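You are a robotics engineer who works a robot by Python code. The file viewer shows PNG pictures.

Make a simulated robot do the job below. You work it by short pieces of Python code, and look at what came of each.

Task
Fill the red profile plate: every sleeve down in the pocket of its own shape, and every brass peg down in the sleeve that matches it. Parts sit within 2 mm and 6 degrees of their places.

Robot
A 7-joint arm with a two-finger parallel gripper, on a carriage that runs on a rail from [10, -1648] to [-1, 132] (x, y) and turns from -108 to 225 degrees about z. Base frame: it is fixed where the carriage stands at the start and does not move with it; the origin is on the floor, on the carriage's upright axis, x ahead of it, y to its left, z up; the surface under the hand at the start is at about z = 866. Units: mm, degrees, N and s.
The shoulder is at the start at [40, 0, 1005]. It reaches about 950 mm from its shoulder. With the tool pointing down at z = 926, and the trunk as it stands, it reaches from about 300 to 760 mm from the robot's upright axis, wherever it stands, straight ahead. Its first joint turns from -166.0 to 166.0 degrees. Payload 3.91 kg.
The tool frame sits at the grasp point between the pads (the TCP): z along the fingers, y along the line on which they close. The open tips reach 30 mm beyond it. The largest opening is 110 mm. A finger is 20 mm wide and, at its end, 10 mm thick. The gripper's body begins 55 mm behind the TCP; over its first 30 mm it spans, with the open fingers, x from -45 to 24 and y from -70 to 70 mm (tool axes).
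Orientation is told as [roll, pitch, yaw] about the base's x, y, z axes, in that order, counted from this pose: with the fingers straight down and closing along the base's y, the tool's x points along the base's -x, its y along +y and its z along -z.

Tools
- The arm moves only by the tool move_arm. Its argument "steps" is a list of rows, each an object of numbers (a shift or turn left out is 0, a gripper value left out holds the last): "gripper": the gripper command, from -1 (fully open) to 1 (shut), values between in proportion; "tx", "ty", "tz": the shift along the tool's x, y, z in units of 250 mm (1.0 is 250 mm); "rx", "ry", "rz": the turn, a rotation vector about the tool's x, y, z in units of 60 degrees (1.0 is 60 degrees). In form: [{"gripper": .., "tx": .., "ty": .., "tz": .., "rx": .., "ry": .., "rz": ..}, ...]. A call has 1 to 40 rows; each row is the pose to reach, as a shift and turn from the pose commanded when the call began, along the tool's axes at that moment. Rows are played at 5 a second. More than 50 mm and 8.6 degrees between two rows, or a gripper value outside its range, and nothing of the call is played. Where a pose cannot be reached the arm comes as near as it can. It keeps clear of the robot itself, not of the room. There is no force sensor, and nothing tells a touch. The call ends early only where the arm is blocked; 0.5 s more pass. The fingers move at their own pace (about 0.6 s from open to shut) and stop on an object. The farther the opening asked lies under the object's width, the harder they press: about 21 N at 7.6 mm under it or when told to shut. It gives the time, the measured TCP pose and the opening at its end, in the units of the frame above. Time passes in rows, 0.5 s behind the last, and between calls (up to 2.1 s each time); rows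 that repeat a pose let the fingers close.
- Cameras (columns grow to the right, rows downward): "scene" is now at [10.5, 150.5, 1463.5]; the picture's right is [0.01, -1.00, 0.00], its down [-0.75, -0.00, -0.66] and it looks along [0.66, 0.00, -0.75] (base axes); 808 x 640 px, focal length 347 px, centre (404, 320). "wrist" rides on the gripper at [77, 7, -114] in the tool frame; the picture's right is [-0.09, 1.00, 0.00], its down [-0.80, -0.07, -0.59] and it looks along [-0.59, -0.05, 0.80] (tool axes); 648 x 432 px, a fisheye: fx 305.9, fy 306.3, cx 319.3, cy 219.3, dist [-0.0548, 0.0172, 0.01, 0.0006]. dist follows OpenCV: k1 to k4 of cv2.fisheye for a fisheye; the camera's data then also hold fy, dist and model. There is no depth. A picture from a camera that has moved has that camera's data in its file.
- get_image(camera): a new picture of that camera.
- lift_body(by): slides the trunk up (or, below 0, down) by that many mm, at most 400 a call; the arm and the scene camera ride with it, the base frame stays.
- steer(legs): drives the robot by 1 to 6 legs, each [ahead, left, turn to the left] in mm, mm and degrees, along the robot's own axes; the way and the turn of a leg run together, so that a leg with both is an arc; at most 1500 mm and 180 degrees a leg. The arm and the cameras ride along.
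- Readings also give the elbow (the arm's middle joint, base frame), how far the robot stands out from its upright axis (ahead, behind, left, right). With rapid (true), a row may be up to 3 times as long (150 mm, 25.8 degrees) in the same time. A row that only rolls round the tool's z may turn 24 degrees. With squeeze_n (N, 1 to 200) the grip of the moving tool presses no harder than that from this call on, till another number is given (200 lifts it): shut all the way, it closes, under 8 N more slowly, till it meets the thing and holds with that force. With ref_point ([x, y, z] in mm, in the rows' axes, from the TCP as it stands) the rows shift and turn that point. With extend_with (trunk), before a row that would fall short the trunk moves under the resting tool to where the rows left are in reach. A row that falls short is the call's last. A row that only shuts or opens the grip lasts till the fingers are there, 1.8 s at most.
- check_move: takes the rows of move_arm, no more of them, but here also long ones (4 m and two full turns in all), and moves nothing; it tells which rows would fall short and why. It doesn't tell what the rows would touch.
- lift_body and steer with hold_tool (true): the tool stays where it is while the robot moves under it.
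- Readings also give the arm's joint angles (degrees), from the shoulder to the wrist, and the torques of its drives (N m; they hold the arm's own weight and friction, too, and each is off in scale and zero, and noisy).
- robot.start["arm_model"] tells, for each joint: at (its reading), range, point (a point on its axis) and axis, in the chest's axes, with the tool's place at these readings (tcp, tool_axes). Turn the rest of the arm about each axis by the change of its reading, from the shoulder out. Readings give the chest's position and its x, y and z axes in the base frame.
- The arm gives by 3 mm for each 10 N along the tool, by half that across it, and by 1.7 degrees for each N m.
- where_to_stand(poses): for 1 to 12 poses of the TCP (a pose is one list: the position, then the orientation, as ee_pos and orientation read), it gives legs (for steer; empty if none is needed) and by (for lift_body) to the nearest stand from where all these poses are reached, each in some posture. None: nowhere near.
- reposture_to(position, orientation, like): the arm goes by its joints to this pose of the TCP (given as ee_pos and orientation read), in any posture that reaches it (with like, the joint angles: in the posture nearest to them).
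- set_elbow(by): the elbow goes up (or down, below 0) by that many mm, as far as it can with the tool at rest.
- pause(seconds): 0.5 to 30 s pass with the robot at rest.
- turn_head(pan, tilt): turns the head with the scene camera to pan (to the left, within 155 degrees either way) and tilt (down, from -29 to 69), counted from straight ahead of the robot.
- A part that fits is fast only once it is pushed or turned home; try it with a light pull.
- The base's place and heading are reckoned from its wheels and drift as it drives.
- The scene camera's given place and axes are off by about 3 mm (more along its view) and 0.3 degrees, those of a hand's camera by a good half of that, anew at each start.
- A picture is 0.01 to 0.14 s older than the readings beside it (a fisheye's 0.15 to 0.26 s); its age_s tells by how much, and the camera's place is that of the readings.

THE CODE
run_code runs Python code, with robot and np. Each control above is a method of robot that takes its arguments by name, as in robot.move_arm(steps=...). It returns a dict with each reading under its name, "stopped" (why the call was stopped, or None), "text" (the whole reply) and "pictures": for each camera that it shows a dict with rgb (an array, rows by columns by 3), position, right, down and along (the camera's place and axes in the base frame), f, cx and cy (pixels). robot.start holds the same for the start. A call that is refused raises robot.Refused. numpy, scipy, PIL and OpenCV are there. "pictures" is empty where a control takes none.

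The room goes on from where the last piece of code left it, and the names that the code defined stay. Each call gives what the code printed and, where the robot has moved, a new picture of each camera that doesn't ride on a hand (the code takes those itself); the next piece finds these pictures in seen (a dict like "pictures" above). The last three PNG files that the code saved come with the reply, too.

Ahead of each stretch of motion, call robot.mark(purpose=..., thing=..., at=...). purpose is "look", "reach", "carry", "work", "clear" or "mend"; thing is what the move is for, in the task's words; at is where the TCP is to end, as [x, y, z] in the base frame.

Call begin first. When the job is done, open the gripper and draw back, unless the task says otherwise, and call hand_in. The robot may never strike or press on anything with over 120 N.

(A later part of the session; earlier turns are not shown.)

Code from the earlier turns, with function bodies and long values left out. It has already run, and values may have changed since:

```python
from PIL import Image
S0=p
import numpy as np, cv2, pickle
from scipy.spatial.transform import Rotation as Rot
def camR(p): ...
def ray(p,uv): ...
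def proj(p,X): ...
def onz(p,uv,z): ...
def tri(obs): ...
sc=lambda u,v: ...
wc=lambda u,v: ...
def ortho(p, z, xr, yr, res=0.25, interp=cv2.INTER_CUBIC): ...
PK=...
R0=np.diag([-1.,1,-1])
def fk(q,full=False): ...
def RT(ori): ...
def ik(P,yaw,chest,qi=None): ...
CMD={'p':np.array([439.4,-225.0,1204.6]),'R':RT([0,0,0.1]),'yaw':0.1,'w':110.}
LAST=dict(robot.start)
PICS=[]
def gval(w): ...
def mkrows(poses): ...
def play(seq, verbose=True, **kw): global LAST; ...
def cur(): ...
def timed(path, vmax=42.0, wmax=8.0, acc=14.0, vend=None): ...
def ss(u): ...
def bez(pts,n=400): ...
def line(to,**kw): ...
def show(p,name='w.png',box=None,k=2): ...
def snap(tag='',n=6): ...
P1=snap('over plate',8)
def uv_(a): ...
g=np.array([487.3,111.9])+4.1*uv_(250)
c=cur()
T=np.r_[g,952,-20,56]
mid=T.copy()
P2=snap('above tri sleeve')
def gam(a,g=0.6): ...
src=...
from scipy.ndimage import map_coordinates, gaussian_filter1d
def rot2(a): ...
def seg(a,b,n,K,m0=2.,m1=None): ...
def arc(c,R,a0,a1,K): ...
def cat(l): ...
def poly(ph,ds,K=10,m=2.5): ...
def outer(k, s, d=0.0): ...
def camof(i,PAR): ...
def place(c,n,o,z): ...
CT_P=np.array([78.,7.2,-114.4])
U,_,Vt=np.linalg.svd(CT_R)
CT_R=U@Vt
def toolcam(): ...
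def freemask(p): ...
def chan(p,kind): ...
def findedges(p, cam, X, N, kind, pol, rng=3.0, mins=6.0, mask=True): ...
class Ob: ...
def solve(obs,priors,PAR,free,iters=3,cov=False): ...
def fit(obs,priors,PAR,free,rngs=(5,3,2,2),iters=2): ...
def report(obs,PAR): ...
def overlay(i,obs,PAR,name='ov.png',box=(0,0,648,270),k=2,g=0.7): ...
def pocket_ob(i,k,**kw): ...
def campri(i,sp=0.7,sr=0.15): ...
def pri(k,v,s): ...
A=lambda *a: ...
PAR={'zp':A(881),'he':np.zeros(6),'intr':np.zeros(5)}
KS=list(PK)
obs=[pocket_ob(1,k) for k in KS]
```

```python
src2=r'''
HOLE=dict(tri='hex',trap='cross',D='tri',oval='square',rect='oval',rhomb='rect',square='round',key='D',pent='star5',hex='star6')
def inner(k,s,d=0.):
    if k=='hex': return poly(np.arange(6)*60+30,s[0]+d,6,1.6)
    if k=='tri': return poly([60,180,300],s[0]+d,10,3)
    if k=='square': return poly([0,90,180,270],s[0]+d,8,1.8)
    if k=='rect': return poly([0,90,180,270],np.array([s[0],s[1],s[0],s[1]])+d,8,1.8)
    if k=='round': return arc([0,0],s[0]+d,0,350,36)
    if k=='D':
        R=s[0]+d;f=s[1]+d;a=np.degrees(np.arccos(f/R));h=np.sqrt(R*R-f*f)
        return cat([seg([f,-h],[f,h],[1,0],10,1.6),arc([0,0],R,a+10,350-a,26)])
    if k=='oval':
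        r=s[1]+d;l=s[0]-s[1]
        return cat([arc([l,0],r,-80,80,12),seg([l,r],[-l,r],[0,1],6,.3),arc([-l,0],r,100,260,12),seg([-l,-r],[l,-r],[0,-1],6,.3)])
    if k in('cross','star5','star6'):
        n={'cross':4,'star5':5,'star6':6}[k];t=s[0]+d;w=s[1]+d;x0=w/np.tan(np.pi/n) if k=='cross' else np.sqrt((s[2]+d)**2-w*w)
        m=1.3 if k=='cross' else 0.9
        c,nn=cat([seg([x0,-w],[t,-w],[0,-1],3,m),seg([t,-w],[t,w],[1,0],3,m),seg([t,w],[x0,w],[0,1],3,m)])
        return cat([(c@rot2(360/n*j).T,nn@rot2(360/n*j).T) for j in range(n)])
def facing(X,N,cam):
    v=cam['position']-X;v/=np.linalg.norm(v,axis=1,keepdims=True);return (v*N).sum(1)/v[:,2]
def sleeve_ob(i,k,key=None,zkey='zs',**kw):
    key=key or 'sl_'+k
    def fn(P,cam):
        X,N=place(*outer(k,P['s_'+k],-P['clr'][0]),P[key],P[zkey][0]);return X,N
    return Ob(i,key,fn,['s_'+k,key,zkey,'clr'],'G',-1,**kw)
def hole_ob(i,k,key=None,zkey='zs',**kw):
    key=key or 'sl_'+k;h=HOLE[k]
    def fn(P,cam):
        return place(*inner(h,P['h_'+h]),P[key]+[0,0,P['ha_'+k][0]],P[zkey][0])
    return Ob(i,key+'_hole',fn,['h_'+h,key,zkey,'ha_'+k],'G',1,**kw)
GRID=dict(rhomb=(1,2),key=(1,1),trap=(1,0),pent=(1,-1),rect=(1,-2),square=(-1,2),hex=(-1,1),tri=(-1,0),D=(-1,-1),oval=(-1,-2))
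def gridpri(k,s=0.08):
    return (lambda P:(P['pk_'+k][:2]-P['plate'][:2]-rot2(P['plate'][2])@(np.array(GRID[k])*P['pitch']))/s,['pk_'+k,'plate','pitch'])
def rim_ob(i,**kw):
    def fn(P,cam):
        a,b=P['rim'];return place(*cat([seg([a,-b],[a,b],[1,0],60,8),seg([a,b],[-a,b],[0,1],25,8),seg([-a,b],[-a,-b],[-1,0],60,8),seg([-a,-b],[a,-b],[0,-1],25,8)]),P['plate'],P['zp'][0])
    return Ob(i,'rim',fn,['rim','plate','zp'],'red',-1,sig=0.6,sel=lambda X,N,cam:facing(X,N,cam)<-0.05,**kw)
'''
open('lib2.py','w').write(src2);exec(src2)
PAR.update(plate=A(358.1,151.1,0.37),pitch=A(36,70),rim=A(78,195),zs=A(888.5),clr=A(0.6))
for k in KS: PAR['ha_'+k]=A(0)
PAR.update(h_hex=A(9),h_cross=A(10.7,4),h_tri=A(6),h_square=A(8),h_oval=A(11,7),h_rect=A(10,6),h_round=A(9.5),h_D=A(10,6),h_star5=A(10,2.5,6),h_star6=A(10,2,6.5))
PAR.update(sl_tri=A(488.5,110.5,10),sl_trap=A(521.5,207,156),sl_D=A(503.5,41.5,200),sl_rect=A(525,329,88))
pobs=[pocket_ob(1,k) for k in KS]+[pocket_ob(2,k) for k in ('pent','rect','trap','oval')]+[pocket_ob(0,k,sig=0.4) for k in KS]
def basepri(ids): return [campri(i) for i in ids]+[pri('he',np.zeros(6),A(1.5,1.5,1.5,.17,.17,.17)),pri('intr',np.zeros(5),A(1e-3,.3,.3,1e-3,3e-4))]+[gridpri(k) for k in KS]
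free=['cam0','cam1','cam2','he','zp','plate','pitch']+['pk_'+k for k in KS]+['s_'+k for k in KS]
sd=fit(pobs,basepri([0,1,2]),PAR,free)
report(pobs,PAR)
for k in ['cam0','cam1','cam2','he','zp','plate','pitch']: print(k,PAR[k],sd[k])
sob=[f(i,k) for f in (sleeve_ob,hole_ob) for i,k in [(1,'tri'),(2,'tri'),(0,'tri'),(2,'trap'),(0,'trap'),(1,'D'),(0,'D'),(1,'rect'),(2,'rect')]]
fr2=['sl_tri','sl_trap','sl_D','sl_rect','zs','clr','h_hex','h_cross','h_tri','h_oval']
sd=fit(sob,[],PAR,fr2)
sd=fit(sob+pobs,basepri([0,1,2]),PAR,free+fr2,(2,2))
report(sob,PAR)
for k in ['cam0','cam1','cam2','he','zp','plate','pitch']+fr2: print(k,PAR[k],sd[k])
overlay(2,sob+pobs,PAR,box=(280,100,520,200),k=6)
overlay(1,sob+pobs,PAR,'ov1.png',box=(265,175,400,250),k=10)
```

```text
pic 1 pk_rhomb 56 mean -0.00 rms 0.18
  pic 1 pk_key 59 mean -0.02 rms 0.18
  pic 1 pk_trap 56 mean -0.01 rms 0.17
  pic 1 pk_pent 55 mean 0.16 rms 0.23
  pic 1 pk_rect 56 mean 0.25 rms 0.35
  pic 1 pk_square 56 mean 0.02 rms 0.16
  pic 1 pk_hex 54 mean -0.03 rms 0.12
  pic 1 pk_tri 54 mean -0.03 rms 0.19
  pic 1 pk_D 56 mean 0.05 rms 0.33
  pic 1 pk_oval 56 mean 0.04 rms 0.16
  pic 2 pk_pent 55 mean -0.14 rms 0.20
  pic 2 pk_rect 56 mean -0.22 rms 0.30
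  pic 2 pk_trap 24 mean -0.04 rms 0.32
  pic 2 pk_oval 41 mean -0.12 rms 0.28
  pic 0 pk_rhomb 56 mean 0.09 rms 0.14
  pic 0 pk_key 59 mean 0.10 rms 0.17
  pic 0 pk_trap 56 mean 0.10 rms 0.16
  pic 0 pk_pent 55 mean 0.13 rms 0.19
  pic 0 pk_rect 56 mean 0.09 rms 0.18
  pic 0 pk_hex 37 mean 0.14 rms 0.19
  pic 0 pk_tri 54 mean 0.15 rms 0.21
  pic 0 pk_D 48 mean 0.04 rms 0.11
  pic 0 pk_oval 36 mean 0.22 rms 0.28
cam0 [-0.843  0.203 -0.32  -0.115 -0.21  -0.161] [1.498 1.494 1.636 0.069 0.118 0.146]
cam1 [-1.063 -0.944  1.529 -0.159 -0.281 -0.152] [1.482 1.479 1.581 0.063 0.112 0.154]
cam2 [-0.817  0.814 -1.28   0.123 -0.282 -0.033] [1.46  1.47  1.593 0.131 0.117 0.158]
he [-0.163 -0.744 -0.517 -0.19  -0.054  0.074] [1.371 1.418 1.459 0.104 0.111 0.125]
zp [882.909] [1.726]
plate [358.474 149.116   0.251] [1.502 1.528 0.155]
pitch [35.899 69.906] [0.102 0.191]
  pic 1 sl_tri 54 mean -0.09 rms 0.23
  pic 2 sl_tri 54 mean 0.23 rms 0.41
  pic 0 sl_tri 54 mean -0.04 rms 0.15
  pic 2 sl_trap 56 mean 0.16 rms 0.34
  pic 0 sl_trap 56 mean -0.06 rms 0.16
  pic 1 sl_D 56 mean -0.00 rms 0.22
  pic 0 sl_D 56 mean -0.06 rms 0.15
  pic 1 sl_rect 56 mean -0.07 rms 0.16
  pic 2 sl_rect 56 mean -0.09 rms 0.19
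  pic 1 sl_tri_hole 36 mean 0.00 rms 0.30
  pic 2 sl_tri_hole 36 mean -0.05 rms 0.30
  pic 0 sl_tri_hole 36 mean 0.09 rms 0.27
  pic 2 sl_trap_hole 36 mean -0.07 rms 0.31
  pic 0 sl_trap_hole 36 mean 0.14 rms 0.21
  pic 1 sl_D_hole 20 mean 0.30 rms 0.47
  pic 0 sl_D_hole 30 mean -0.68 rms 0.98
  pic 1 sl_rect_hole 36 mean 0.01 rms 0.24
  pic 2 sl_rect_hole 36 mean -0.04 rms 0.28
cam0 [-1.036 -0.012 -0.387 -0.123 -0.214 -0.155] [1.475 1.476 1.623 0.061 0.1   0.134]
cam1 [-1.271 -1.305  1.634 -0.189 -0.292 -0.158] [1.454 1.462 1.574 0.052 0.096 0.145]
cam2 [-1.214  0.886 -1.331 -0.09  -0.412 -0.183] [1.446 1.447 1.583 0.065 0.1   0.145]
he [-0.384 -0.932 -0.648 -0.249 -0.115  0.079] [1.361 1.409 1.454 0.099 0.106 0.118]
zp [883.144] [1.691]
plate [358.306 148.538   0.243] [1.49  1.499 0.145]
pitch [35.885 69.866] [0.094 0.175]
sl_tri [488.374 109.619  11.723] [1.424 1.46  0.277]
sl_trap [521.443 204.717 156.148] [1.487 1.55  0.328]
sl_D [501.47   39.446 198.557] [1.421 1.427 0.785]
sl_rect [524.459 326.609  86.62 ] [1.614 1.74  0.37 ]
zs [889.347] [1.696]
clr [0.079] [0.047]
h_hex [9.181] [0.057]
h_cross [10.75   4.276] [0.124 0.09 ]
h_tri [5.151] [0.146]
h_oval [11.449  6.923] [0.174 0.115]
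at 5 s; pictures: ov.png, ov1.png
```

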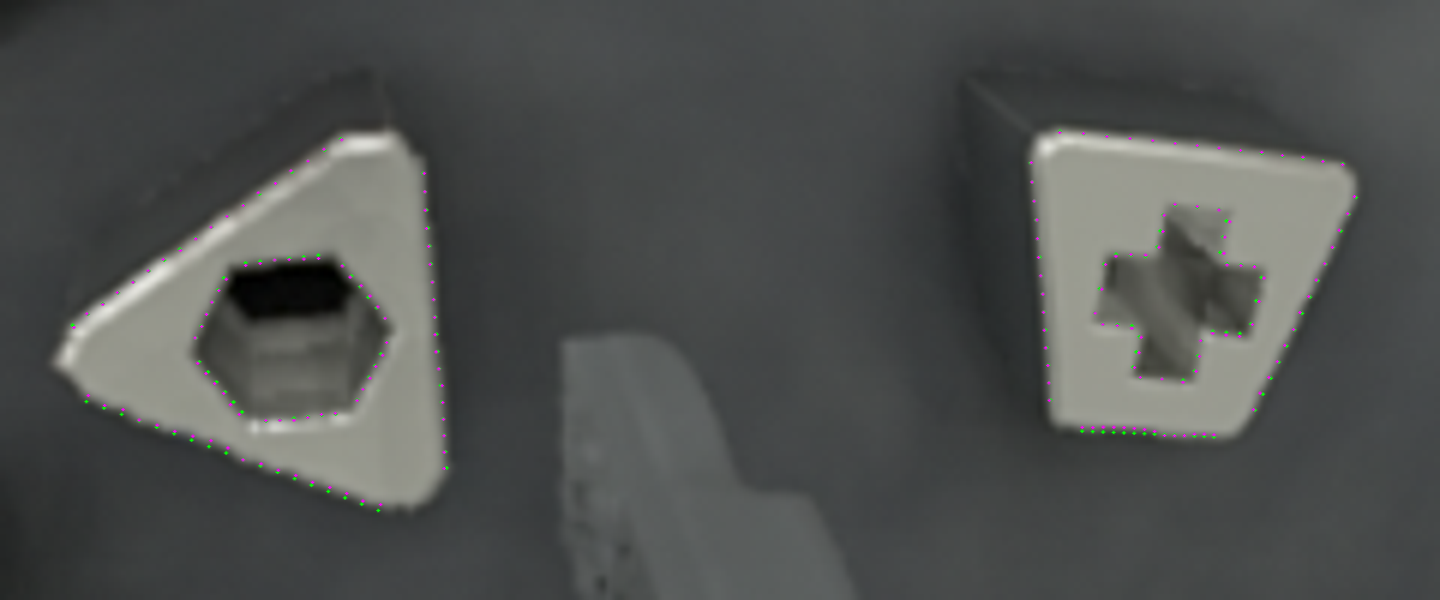

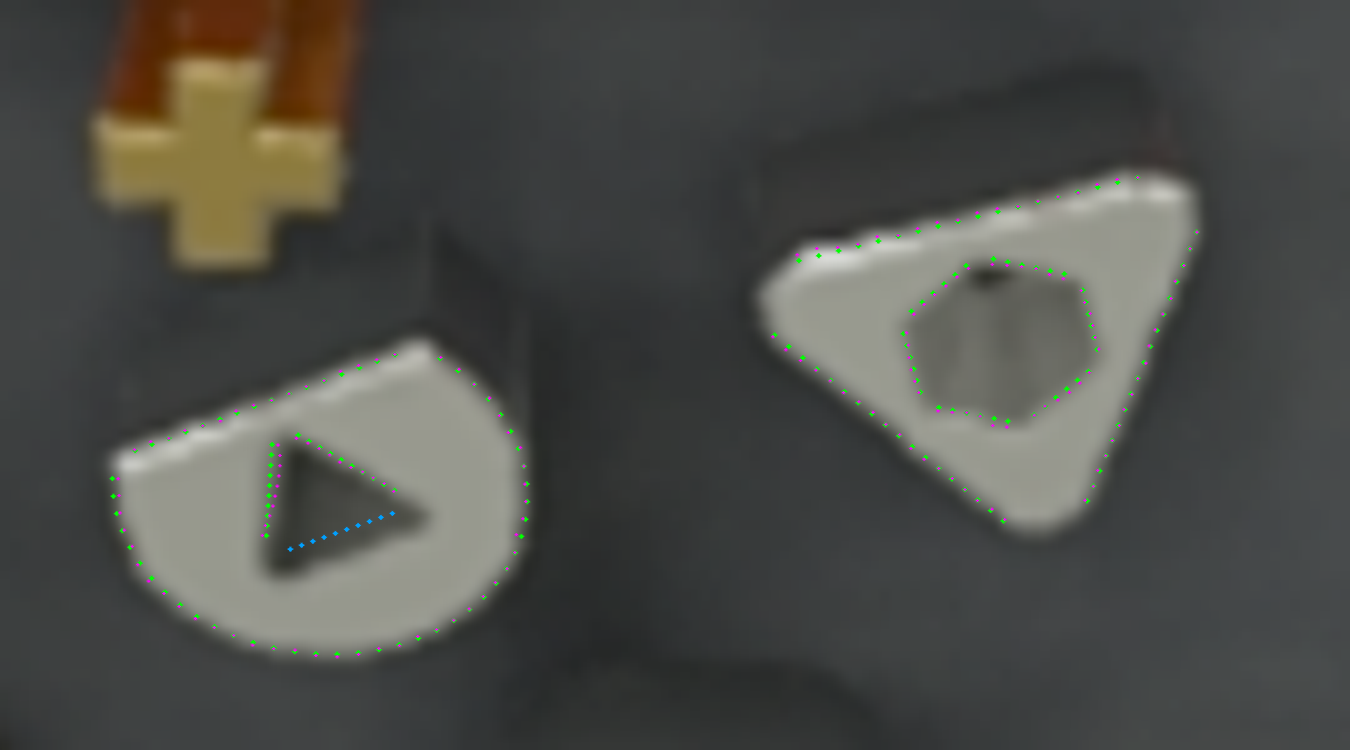

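```python
def edge_scan(i,X,N,zs,kind='G',g=1.0):
    cam=camof(i,PAR);I=chan(PICS[i],kind);out=[]
    for z in zs:
        Y=X.copy();Y[:,2]=z;u=proj(cam,Y);out.append(map_coordinates(I,[u[:,1],u[:,0]],order=3).mean())
    return np.array(out)
zs=np.arange(860,892,1.)
print(zs)
for i,k in [(2,'trap'),(1,'tri'),(2,'rect'),(1,'D')]:
    X,N=place(*outer(k,PAR['s_'+k],-0.4),PAR['sl_'+k],889);f=facing(X,N,camof(i,PAR));s=f>f.max()*0.85
    print(i,k,round(f.max(),2),edge_scan(i,X[s],N[s],zs).round(0))
for i,k in [(1,'square'),(1,'rhomb'),(2,'rect'),(2,'oval'),(0,'trap')]:
    X,N=place(*outer(k,PAR['s_'+k],0.1),PAR['pk_'+k],883);f=-facing(X,N,camof(i,PAR));s=f>f.max()*0.9
    print(i,k,round(f.max(),2),edge_scan(i,X[s],N[s],zs,'red').round(0))
tc=toolcam()
for i in (0,1,2):
    p=PICS[i];h=p['w']/2;k=6
    for sg in(-1,1):
        u=proj(tc,np.array([[10,sg*h,30.]]))[0];x0,y0=int(u[0])-40,int(u[1])-20
        im=np.array(Image.fromarray(gam(p['rgb'],.55)).crop((x0,y0,x0+80,y0+80)).resize((80*k,80*k),Image.BICUBIC))
        for X in [[10,sg*h,30.],[-10,sg*h,30.],[10,sg*(h+10),30],[10,sg*h,0],[-10,sg*h,0]]:
            u=proj(tc,np.array([X],float))[0];cv2.circle(im,tuple(((u-[x0,y0]+.5)*k).astype(int).tolist()),3,(255,0,0),-1)
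        col=im if sg<0 else np.vstack([col,im])
    allim=col if i==0 else np.hstack([allim,col])
Image.fromarray(allim).save('f.png')
Image.fromarray(gam(S0['rgb'],.6)).crop((290,400,400,440)).resize((1320,480),Image.BICUBIC).save('s.png')
```

```text
[860. 861. 862. 863. 864. 865. 866. 867. 868. 869. 870. 871. 872. 873. 874. 875. 876. 877. 878. 879. 880. 881. 882. 883. 884. 885. 886. 887. 888. 889. 890.
 891.]
2 trap 0.37 [ 25.  24.  24.  23.  23.  22.  22.  21.  22.  22.  22.  23.  23.  23.  24.  24.  24.  25.  25.  26.  26.  26.  27.  26.  25.  24.  27.  37.  58.  82.  99.
 108.]
1 tri 0.65 [ 31.  31.  31.  30.  30.  28.  26.  25.  24.  25.  25.  26.  27.  27.  28.  28.  29.  29.  30.  30.  30.  31.  31.  30.  29.  28.  33.  53.  87. 125. 152.
 158.]
2 rect 0.99 [ 35.  33.  30.  28.  26.  25.  24.  25.  27.  29.  30.  31.  33.  34.  35.  36.  36.  36.  36.  36.  37.  37.  37.  37.  37.  38.  37.  36.  49.  92. 117.
 119.]
1 D 0.61 [ 31.  29.  27.  26.  26.  26.  26.  27.  27.  27.  28.  29.  29.  30.  30.  31.  31.  31.  31.  31.  32.  32.  31.  31.  29.  28.  33.  48.  73. 106. 135.
 150.]
1 square 0.87 [ 1.  1.  1.  1.  1.  1.  1.  1.  1.  2.  3.  5.  7.  9. 10. 12. 12. 13. 14. 16. 19. 26. 36. 47. 56. 63. 67. 69. 69. 69. 69. 69.]
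1 rhomb 0.9 [ 1.  1.  1.  1.  1.  1.  1.  1.  1.  2.  3.  5.  8. 11. 13. 14. 15. 16. 17. 19. 21. 26. 33. 41. 48. 54. 58. 59. 60. 60. 60. 60.]
2 rect 0.67 [12. 12. 11. 10.  9.  8.  8.  7.  7.  7.  7.  7.  7.  8.  8.  8.  9.  9. 10. 12. 14. 18. 29. 44. 60. 73. 82. 86. 87. 88. 88. 88.]
2 oval 0.98 [  2.   2.   2.   2.   2.   2.   2.   2.   1.   1.   2.   3.   4.   6.   7.   8.   9.  10.  11.  12.  14.  20.  39.  67.  92. 108. 115. 116. 117. 117. 116.
 116.]
0 trap 0.88 [10. 10.  9.  9.  8.  8.  7.  7.  7.  8.  8.  9. 10. 11. 12. 14. 15. 16. 18. 22. 26. 32. 38. 44. 49. 54. 58. 60. 62. 63. 64. 64.]
at 5 s; pictures: f.png, s.png
```

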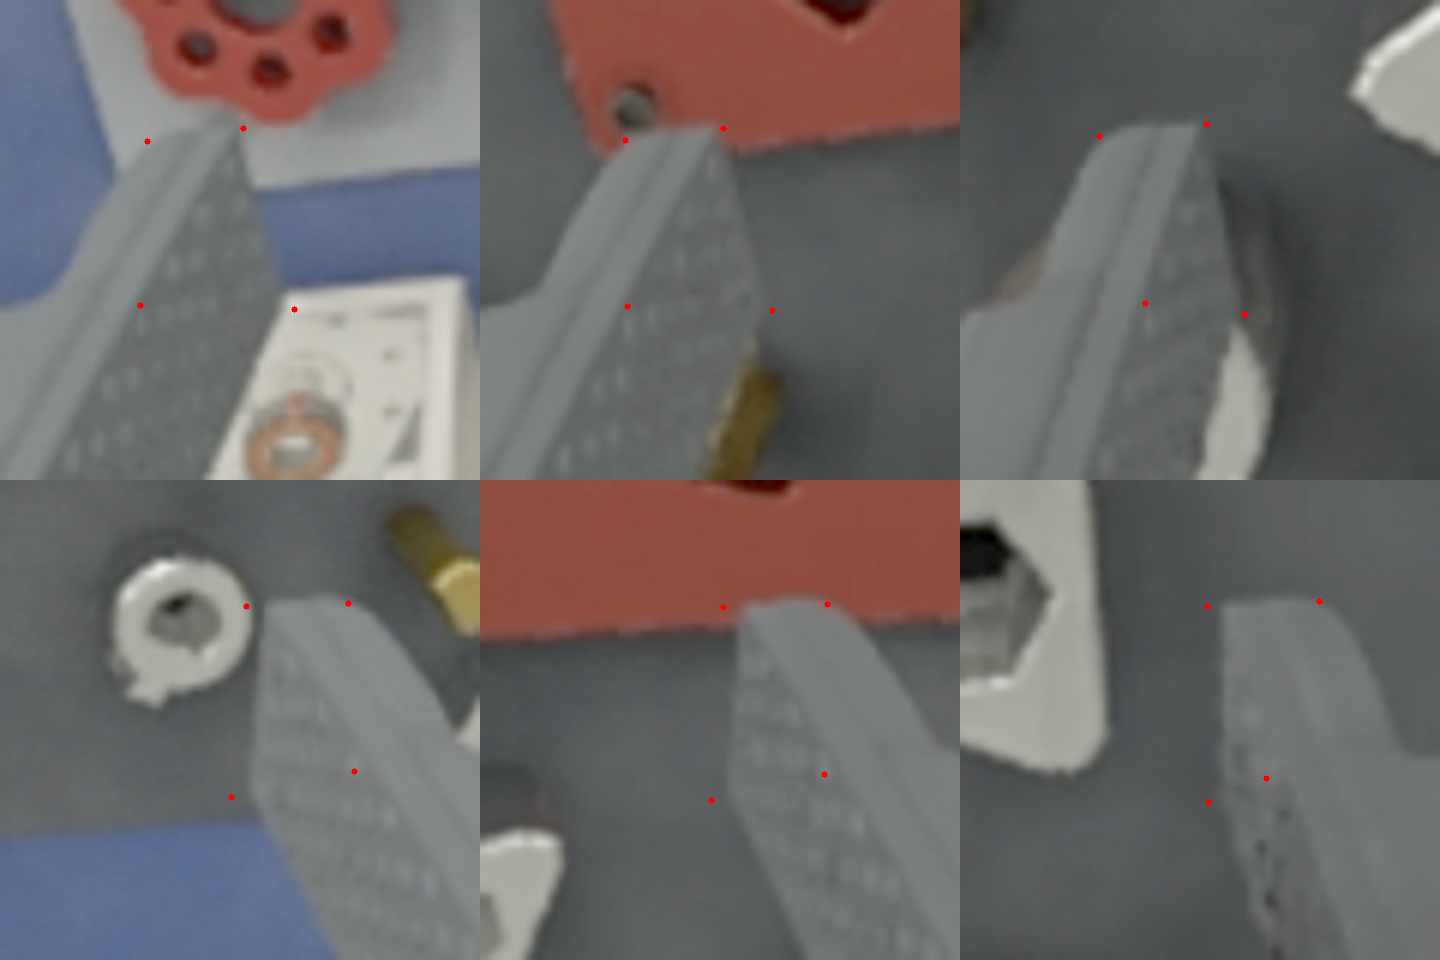

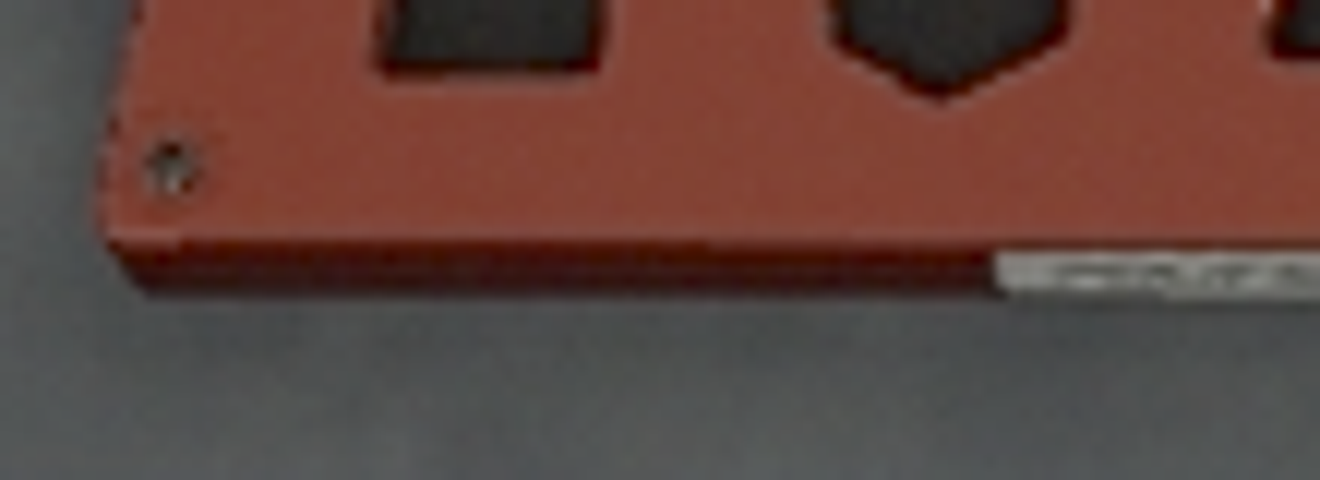

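```python
P3=snap('above tri sleeve again')
print(P3['position'],P2['position'])
a=cv2.phaseCorrelate(P2['F'][:160,150:550,0].astype(np.float64),P3['F'][:160,150:550,0].astype(np.float64));print(a)
print(np.abs(P2['F']-P3['F']*P2['F'].mean()/P3['F'].mean()).mean())
PICS.pop()
print(LAST['text'])
print(robot.check_move(steps=mkrows([(CMD['p']+[0,0,-40],CMD['R'],56)]))['text'])
```

```text
[ 415.1  137.8 1063.7] [ 415.1  137.8 1063.7]
((0.003657373165623312, -0.0077598340446058955), 1.000974624238721)
0.41012806
time: 5.0
ee_pos: [485.6, 107.5, 947.1]
orientation: [0.1, 0.3, -20.0]
gripper_width: 56.1
joint angles: [3.6, 19.6, 20.3, 110.9, -8.5, 51.1, 41.0]
joint torques: [0.73, -15.31, 0.1, -7.28, 0.19, -0.12, -0.3]
elbow: [200.3, 3.8, 1348.8]
joints allow a turn about the tool's z of: [140.0, -260.0]
trunk travel left (down, up): [-450.0, 140.0]
robot x, y, heading: [0.9, -1.0, -0.1]
stands out: [542.0, 209.0, 343.0, 1859.0]
chest position: [0.3, -0.1, 1005.3]
chest axes: [[1.0, 0.0, 0.0001], [0.0, 1.0, 0.0], [-0.0001, 0.0, 1.0]]
head pan, tilt: [0.4, 48.9]
every row is in reach
at 5 s; pictures: scene
```

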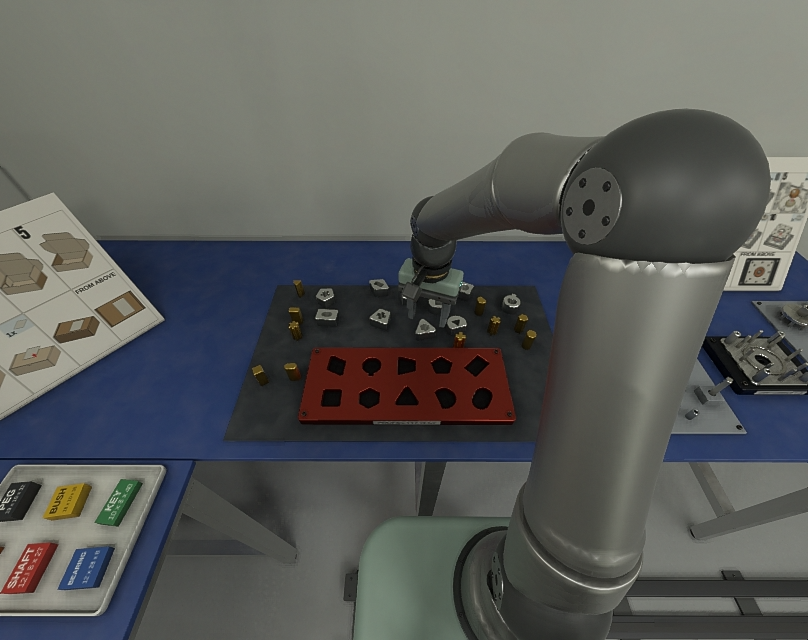

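```python
TIPC=CT_R.T@(A(0,0.4,30)-CT_P)   # fingertip middle in the camera frame
def toolpose(i):
    cam=camof(i,PAR);Rc=camR(cam);Rct=CT_R@Rot.from_rotvec(np.radians(PAR['he'][3:])).as_matrix()
    Rt=Rc@Rct.T;tip=cam['position']+Rc@TIPC
    return tip-30*Rt[:,2],Rt
def eul(Rt): return Rot.from_matrix(Rt@R0.T).as_euler('xyz',degrees=True)
def state(i):
    P,Rt=toolpose(i);e=eul(Rt);tip=P+30*Rt[:,2];c=PICS[i]['cmd']
    e[2]=c[3]+(e[2]-c[3]+180)%360-180
    return np.r_[tip[:2],tip[2]+30,e[2]],e[:2]
for i in range(3): s,e=state(i);print(i,s,e,s-PICS[i]['cmd'][:4])
o=PAR['sl_tri'];want=np.r_[o[:2]+4.6*uv_(o[2]+240),PAR['zs'][0]+20,o[2]-30]
s,e=state(2);T=np.r_[cur()[:4]+want-s,54];T[2]-=0.7;print(want,T)
rows=line(T,vmax=20,acc=7);print(rows)
r=play(rows)
P3=snap('at tri sleeve');show(P3)
```

```text
0 [ 438.306 -224.928 1204.336    0.09 ] [-0.074 -0.053] [-1.094  0.072 -0.264 -0.01 ]
1 [ 392.242   74.693 1024.14    -0.141] [-0.499  0.145] [ 0.242 -0.307 -0.86  -0.241]
2 [485.288 105.271 948.264 -19.887] [0.009 0.036] [-0.61  -2.776 -3.736  0.113]
[486.931 105.251 909.347 -18.277] [487.541 108.027 912.383 -18.39   54.   ]
[[486.119 108.045 946.665 -19.783  55.731]
 [486.613 108.038 934.757 -19.299  55.13 ]
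 [487.09  108.032 923.252 -18.832  54.549]
 [487.4   108.029 915.794 -18.529  54.172]
 [487.541 108.027 912.383 -18.39   54.   ]]
t 6.5 rows 5 stop None cmd [487.54 108.03 912.38 -18.39  54.  ] meas [488.0, 108.2, 911.6] [0.0, 0.0, -18.7] w 54.4 chest z 1005.2
at 6 s; pictures: scene, w.png
```

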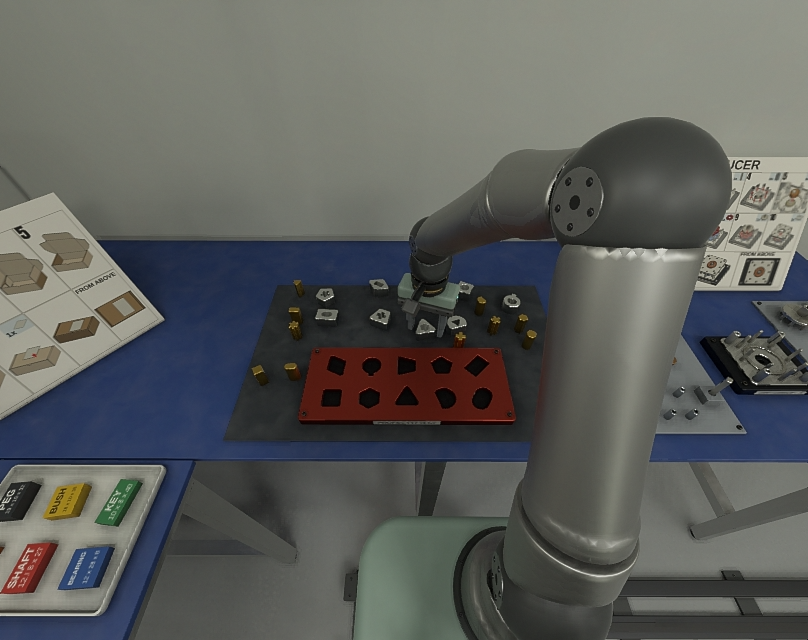

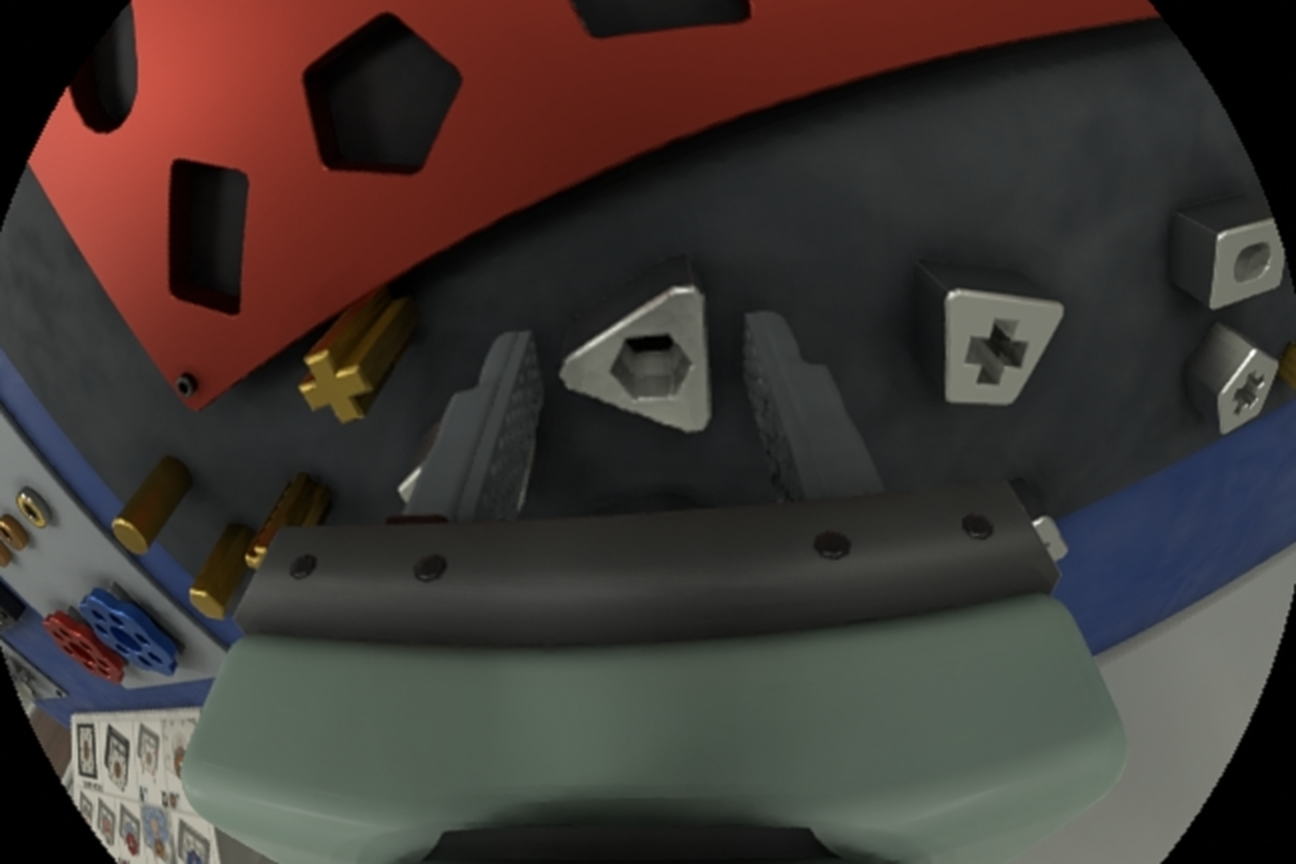

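```python
GAM=1.0
def chan(p,kind):
    F=p['F'] if 'F' in p else p['rgb'].astype(np.float32)
    F=110*(np.maximum(F,0)/110)**GAM
    return {'R':F[...,0],'red':F[...,0]-F[...,1],'G':F[...,1],'gold':F[...,0]-F[...,2]}[kind]
for k in KS: PAR['ho_'+k]=A(0,0,0)
PAR['ho_D'][0]=-2.2;PAR['h_tri'][0]=6
def hole_ob(i,k,key=None,zkey='zs',**kw):
    key=key or 'sl_'+k;h=HOLE[k]
    def fn(P,cam):
        c,n=inner(h,P['h_'+h]);o=P['ho_'+k];R=rot2(o[2])
        return place(c@R.T+o[:2],n@R.T,P[key],P[zkey][0])
    return Ob(i,key+'_hole',fn,['h_'+h,key,zkey,'ho_'+k],'G',1,**kw)
PAR['cam3']=PAR['cam2']*0+A(-1,0,0,-.1,-.3,-.15)
pobs+=[pocket_ob(3,k) for k in ('pent','rect','trap')]
sob=[f(i,k) for f in (sleeve_ob,hole_ob) for i,k in [(1,'tri'),(2,'tri'),(0,'tri'),(2,'trap'),(0,'trap'),(1,'D'),(0,'D'),(1,'rect'),(2,'rect'),(3,'tri'),(3,'trap'),(3,'rect')]]
fit([o for o in pobs+sob if o.i==3],[campri(3)],PAR,['cam3'],(6,4,2,2))
fit([o for o in sob if 'sl_D' in o.name],[],PAR,['ho_D','h_tri'])
import copy
for GAM in (1.0,2.2,1.6):
    fr=free+fr2+['cam3','ho_D']
    sd=fit(sob+pobs,basepri([0,1,2,3]),PAR,fr,(2,2,2))
    r=np.concatenate([o.res(PAR) for o in pobs]);r2=np.concatenate([o.res(PAR) for o in sob])
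    print('GAM',GAM,r.std(),r2.std(),[ (k,PAR[k].copy()) for k in ('zp','zs','clr','pitch','h_hex','s_tri','s_trap','ho_D')])
    print([ (i,round(np.concatenate([o.res(PAR) for o in pobs if o.i==i]).mean(),2),round(np.concatenate([o.res(PAR) for o in sob if o.i==i and 'hole' not in o.name]).mean(),2)) for i in range(4)])
for i in range(4): s,e=state(i);print(i,s,e,s-PICS[i]['cmd'][:4])
o=PAR['sl_tri'];print(o,np.r_[o[:2]+4.6*uv_(o[2]+240),PAR['zs'][0]+20,o[2]-30])
overlay(3,sob+pobs,PAR,box=(250,120,390,225),k=10)
```

```text
GAM 1.0 0.2264248951461369 0.3043156245707944 [('zp', array([883.106])), ('zs', array([889.359])), ('clr', array([0.11])), ('pitch', array([35.894, 69.88 ])), ('h_hex', array([9.213])), ('s_tri', array([15.08])), ('s_trap', array([18.1  , 17.614, 15.15 ])), ('ho_D', array([-2.243, -0.201, -1.334]))]
[(0, np.float64(0.13), np.float64(-0.06)), (1, np.float64(0.06), np.float64(-0.07)), (2, np.float64(-0.09), np.float64(0.09)), (3, np.float64(-0.12), np.float64(0.11))]
GAM 2.2 0.19687887308323299 0.29512186614969876 [('zp', array([883.308])), ('zs', array([889.643])), ('clr', array([0.896])), ('pitch', array([35.843, 69.796])), ('h_hex', array([9.4])), ('s_tri', array([15.457])), ('s_trap', array([18.53 , 18.012, 15.187])), ('ho_D', array([-2.143,  0.085,  0.034]))]
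[(0, np.float64(0.03), np.float64(0.01)), (1, np.float64(0.04), np.float64(0.01)), (2, np.float64(-0.04), np.float64(-0.02)), (3, np.float64(-0.02), np.float64(0.05))]
GAM 1.6 0.2085519203377033 0.29505841109893594 [('zp', array([883.256])), ('zs', array([889.538])), ('clr', array([0.576])), ('pitch', array([35.859, 69.811])), ('h_hex', array([9.315])), ('s_tri', array([15.304])), ('s_trap', array([18.391, 17.852, 15.16 ])), ('ho_D', array([-2.179, -0.018, -0.426]))]
[(0, np.float64(0.07), np.float64(-0.02)), (1, np.float64(0.06), np.float64(-0.02)), (2, np.float64(-0.05), np.float64(0.02)), (3, np.float64(-0.07), np.float64(0.09))]
0 [ 438.269 -224.478 1204.463    0.109] [-0.081 -0.037] [-1.131  0.522 -0.137  0.009]
1 [ 392.142   75.019 1024.048   -0.121] [-0.503  0.183] [ 0.142  0.019 -0.952 -0.221]
2 [485.147 105.753 948.35  -19.884] [-0.023  0.045] [-0.75  -2.295 -3.65   0.116]
3 [487.566 107.477 912.329 -18.57 ] [-0.036 -0.025] [ 0.025 -0.55  -0.054 -0.18 ]
[488.154 110.084  12.039] [486.735 105.708 909.538 -17.961]
at 6 s; pictures: ov.png
```

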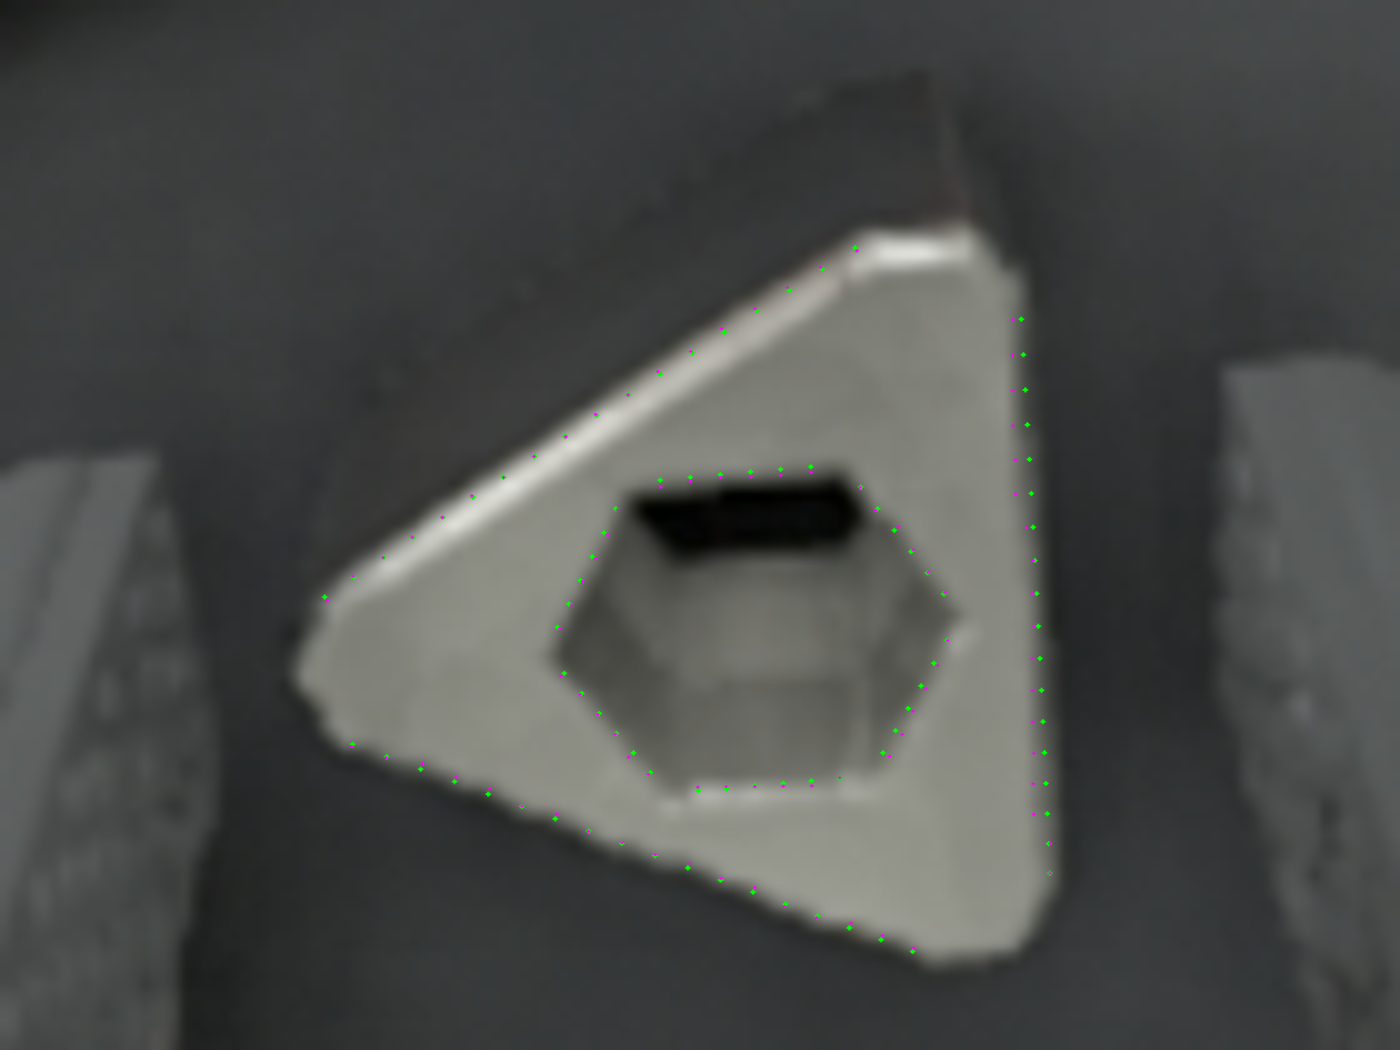

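```python
GAM=2.2
sd=fit(sob+pobs,basepri([0,1,2,3]),PAR,fr,(2,2))
o=PAR['sl_tri'];want=np.r_[o[:2]+4.6*uv_(o[2]+240),PAR['zs'][0]+20,o[2]-30]
s,e=state(3);T=np.r_[cur()[:4]+want-s,48];print(want,T)
a=cur()*0.35+T*0.65;T2=T.copy();T2[4]=0
r=play([a,T,T2])
P4=snap('holding tri sleeve');show(P4)
```

```text
[486.602 105.782 909.643 -18.057] [486.617 106.237 909.704 -17.878  48.   ]
t 7.7 rows 3 stop None cmd [486.62 106.24 909.7  -17.88   0.  ] meas [488.1, 105.5, 907.7] [-0.1, 0.2, -18.2] w 38.8 chest z 1005.2
at 8 s; pictures: scene, w.png
```

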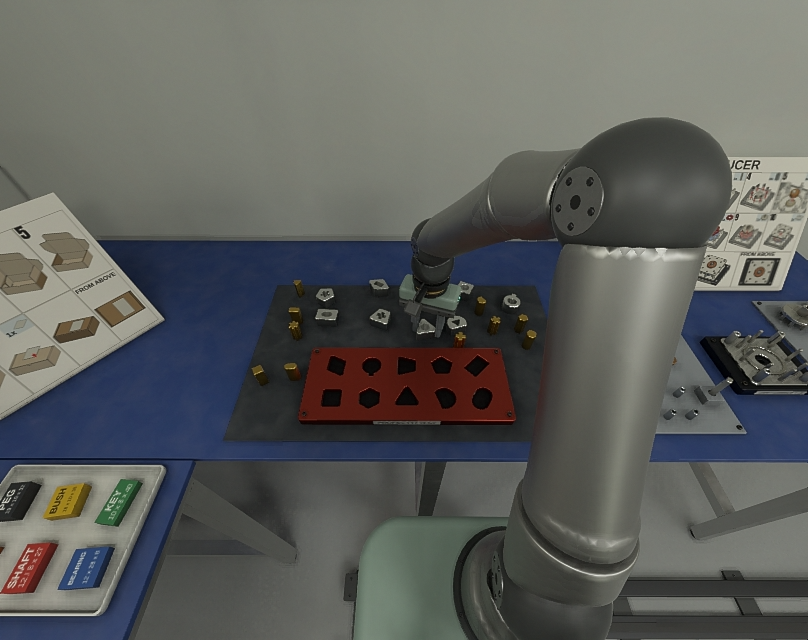

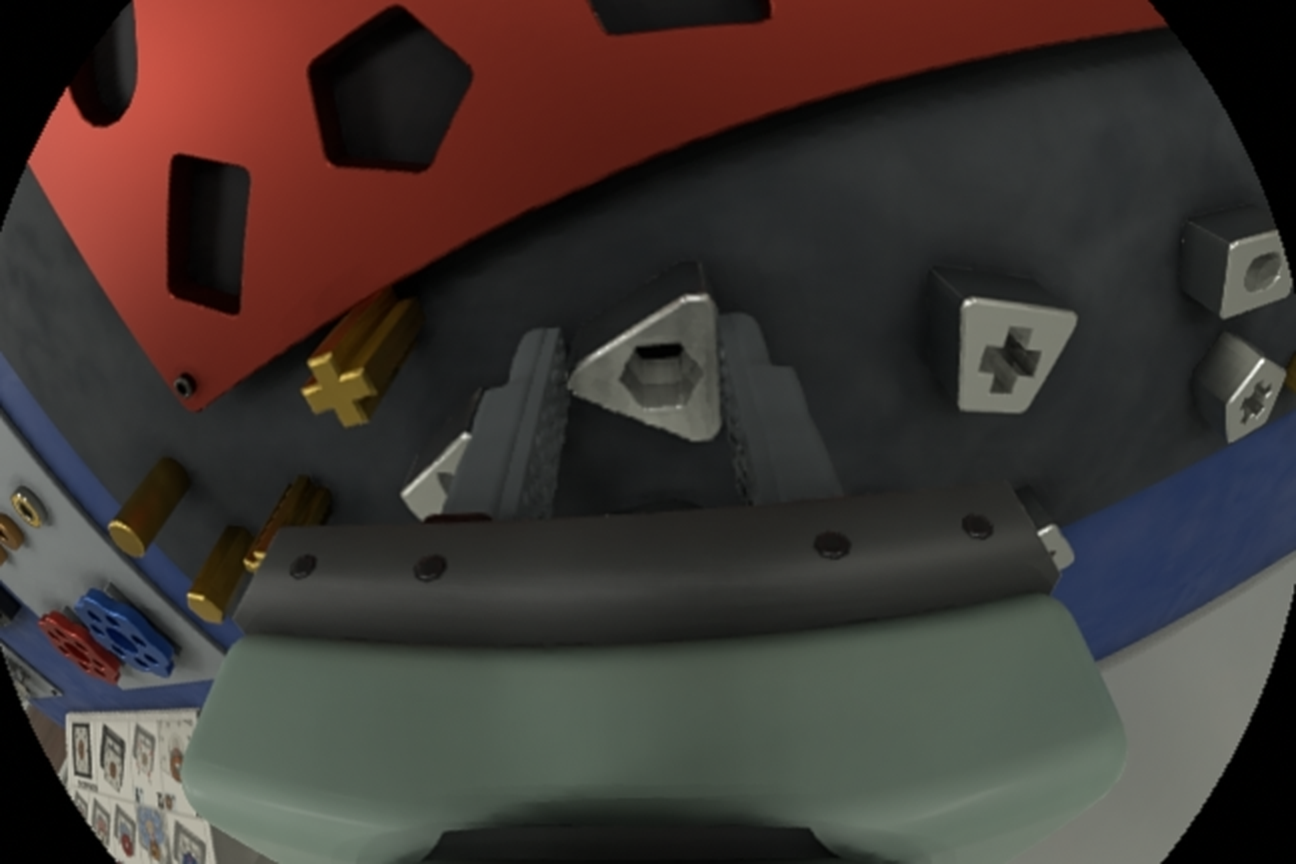

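```python
src3=r'''
def handcam():
    Rct=CT_R@Rot.from_rotvec(np.radians(PAR['he'][3:])).as_matrix();Rc=R0@Rct
    pos=A(0,0,-30)-Rc@TIPC;c=camof(0,PAR);c.update(position=pos,right=Rc[:,0],down=Rc[:,1],along=Rc[:,2]);return c
class HOb(Ob):
    def meas(s,PAR,rng):
        cam=handcam();X,N=s.fn(PAR,cam);s.cam=cam
        s.u,s.n,s.ok=findedges(PICS[s.i],cam,X,N,s.kind,s.pol,rng,s.mins,False)
        if s.sel is not None: s.ok&=s.sel(X,N,cam)
    def res(s,PAR):
        X,N=s.fn(PAR,s.cam);return ((proj(s.cam,X[s.ok])-s.u[s.ok])*s.n[s.ok]).sum(1)
def toH(o): o.__class__=HOb;return o
def hoverlay(i,obs,name='ovh.png',box=(250,110,390,235),k=8,g=.7):
    p=PICS[i];im=np.array(Image.fromarray(gam(p['F'],g)).crop(box).resize(((box[2]-box[0])*k,(box[3]-box[1])*k),Image.BICUBIC))
    f=lambda u:tuple(np.round(((u-box[:2]+.5)*k-.5)*16).astype(int).tolist())
    for o in obs:
        cam=handcam() if isinstance(o,HOb) else camof(i,PAR);X,N=o.fn(PAR,cam)
        for j,u in enumerate(proj(cam,X)):
            if abs(u).max()>2000: continue
            cv2.circle(im,f(u),24,(0,255,0) if o.ok[j] else (0,160,255),-1,cv2.LINE_AA,4)
            if o.ok[j]:cv2.circle(im,f(o.u[j]),16,(255,0,255),-1,cv2.LINE_AA,4)
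    Image.fromarray(im).save(name)
def arch(a,b,H,r_up=None,wfun=None,n=500,v0=10.,v1=10.):
    # up, over and down from a to b (x,y,z,yaw,opening) with round corners; top at H
    a=np.array(a,float);b=np.array(b,float);D=np.linalg.norm(b[:2]-a[:2]);H=max(H,a[2]+1,b[2]+1)
    v0=min(v0,(H-a[2])*.6);v1=min(v1,(H-b[2])*.6)
    ra=min(D/2,max(H-a[2]-v0,1)*1.1);rb=min(D/2,max(H-b[2]-v1,1)*1.1)
    s=np.vstack([bez([[0,a[2]],[0,a[2]+v0]],20),bez([[0,a[2]+v0],[0,H],[ra,H]],120),bez([[ra,H],[D-rb,H]],200),bez([[D-rb,H],[D,H],[D,b[2]+v1]],120),bez([[D,b[2]+v1],[D,b[2]]],20)])
    u=s[:,0]/max(D,1e-6);L=np.r_[0,np.cumsum(np.linalg.norm(np.diff(s,axis=0),axis=1))]
    v=np.clip((L-v0)/(L[-1]-v0-v1),0,1);v=0.65*v+0.35*ss(v)
    return np.c_[a[:2]+u[:,None]*(b[:2]-a[:2]),s[:,1],a[3]+(b[3]-a[3])*v,a[4]+(b[4]-a[4])*v]
def timed(path,vmax=42.,wmax=8.0,acc=14.,tail=1.6,dec=8.):
    d=np.diff(path,axis=0); ds=np.maximum(np.linalg.norm(d[:,:3],axis=1),np.abs(d[:,3])*vmax/wmax)+1e-9
    s=np.r_[0,np.cumsum(ds)]; L=s[-1]
    s2=np.unique(np.r_[s,L-np.geomspace(0.01,min(L*.9,20),60)]);path=np.stack([np.interp(s2,s,path[:,i]) for i in range(5)],1);s=s2;ds=np.diff(s)
    v=np.minimum(np.minimum(vmax,np.sqrt(2*acc*s+4)),np.minimum(np.sqrt(2*dec*(L-s)+1),(L-s+0.5)*tail/1.6))
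    t=np.r_[0,np.cumsum(ds/((v[1:]+v[:-1])/2))]
    n=max(1,int(np.ceil(t[-1]))); tt=np.linspace(0,t[-1],n+1)[1:]
    return np.stack([np.interp(tt,t,path[:,i]) for i in range(5)],1)
def aim(target,hp,near):
    # tool x,y,yaw that puts the held part hp=(x,y,theta) on target; yaw nearest to near
    yaw=target[2]-hp[2];yaw=near+(yaw-near+180)%360-180
    return np.r_[target[:2]-rot2(yaw)@hp[:2],yaw]
'''
open('lib3.py','w').write(src3);exec(src3)
PAR['cam4']=PAR['cam3'].copy()
o4=[pocket_ob(4,k) for k in ('pent','rect','trap')]+[f(4,k) for f in (sleeve_ob,hole_ob) for k in ('trap','rect')]
fit(o4,[campri(4)],PAR,['cam4'],(6,4,2,2));report(o4,PAR)
s,e=state(4);print(s,e,s-P4['cmd'][:4])
pobs+=o4[:3];sob+=o4[3:]
PAR['hz']=A(PAR['zs'][0]-s[2]);o=PAR['sl_tri']
PAR['held']=np.r_[rot2(-s[3])@(o[:2]-s[:2]),o[2]-s[3]];print(PAR['held'],PAR['hz'])
def held_sl(i,k):
    return [toH(sleeve_ob(i,k,'held','hz',sel=lambda X,N,cam:(np.abs(N[:,1])<0.9)|(np.abs(X[:,0])>14),sig=0.45)),toH(hole_ob(i,k,'held','hz'))]
ho=held_sl(4,'tri')
for sub in (ho[:1],ho[1:],ho):
    sd=fit(sub,[],PAR,['held'],(3,2,2));print(PAR['held'],sd)
report(ho,PAR);hoverlay(4,ho)
```

```text
pic 4 pk_pent 53 mean -0.00 rms 0.17
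  pic 4 pk_rect 56 mean 0.00 rms 0.22
  pic 4 pk_trap 17 mean -0.08 rms 0.23
  pic 4 sl_trap 56 mean -0.06 rms 0.25
  pic 4 sl_rect 26 mean -0.16 rms 0.30
  pic 4 sl_trap_hole 36 mean -0.14 rms 0.49
  pic 4 sl_rect_hole 16 mean 0.07 rms 0.24
[486.743 104.614 908.471 -18.036] [-0.064  0.107] [ 0.126 -1.623 -1.233 -0.158]
[-0.494  5.667 29.979] [-18.828]
[ 0.123  5.034 30.545] {'held': array([0.093, 0.133, 0.424])}
[ 0.46   5.161 31.012] {'held': array([0.075, 0.074, 1.145])}
[ 0.327  5.103 30.743] {'held': array([0.061, 0.066, 0.404])}
  pic 4 held 40 mean 0.01 rms 0.47
  pic 4 held_hole 36 mean -0.08 rms 0.35
at 8 s; pictures: ovh.png
```

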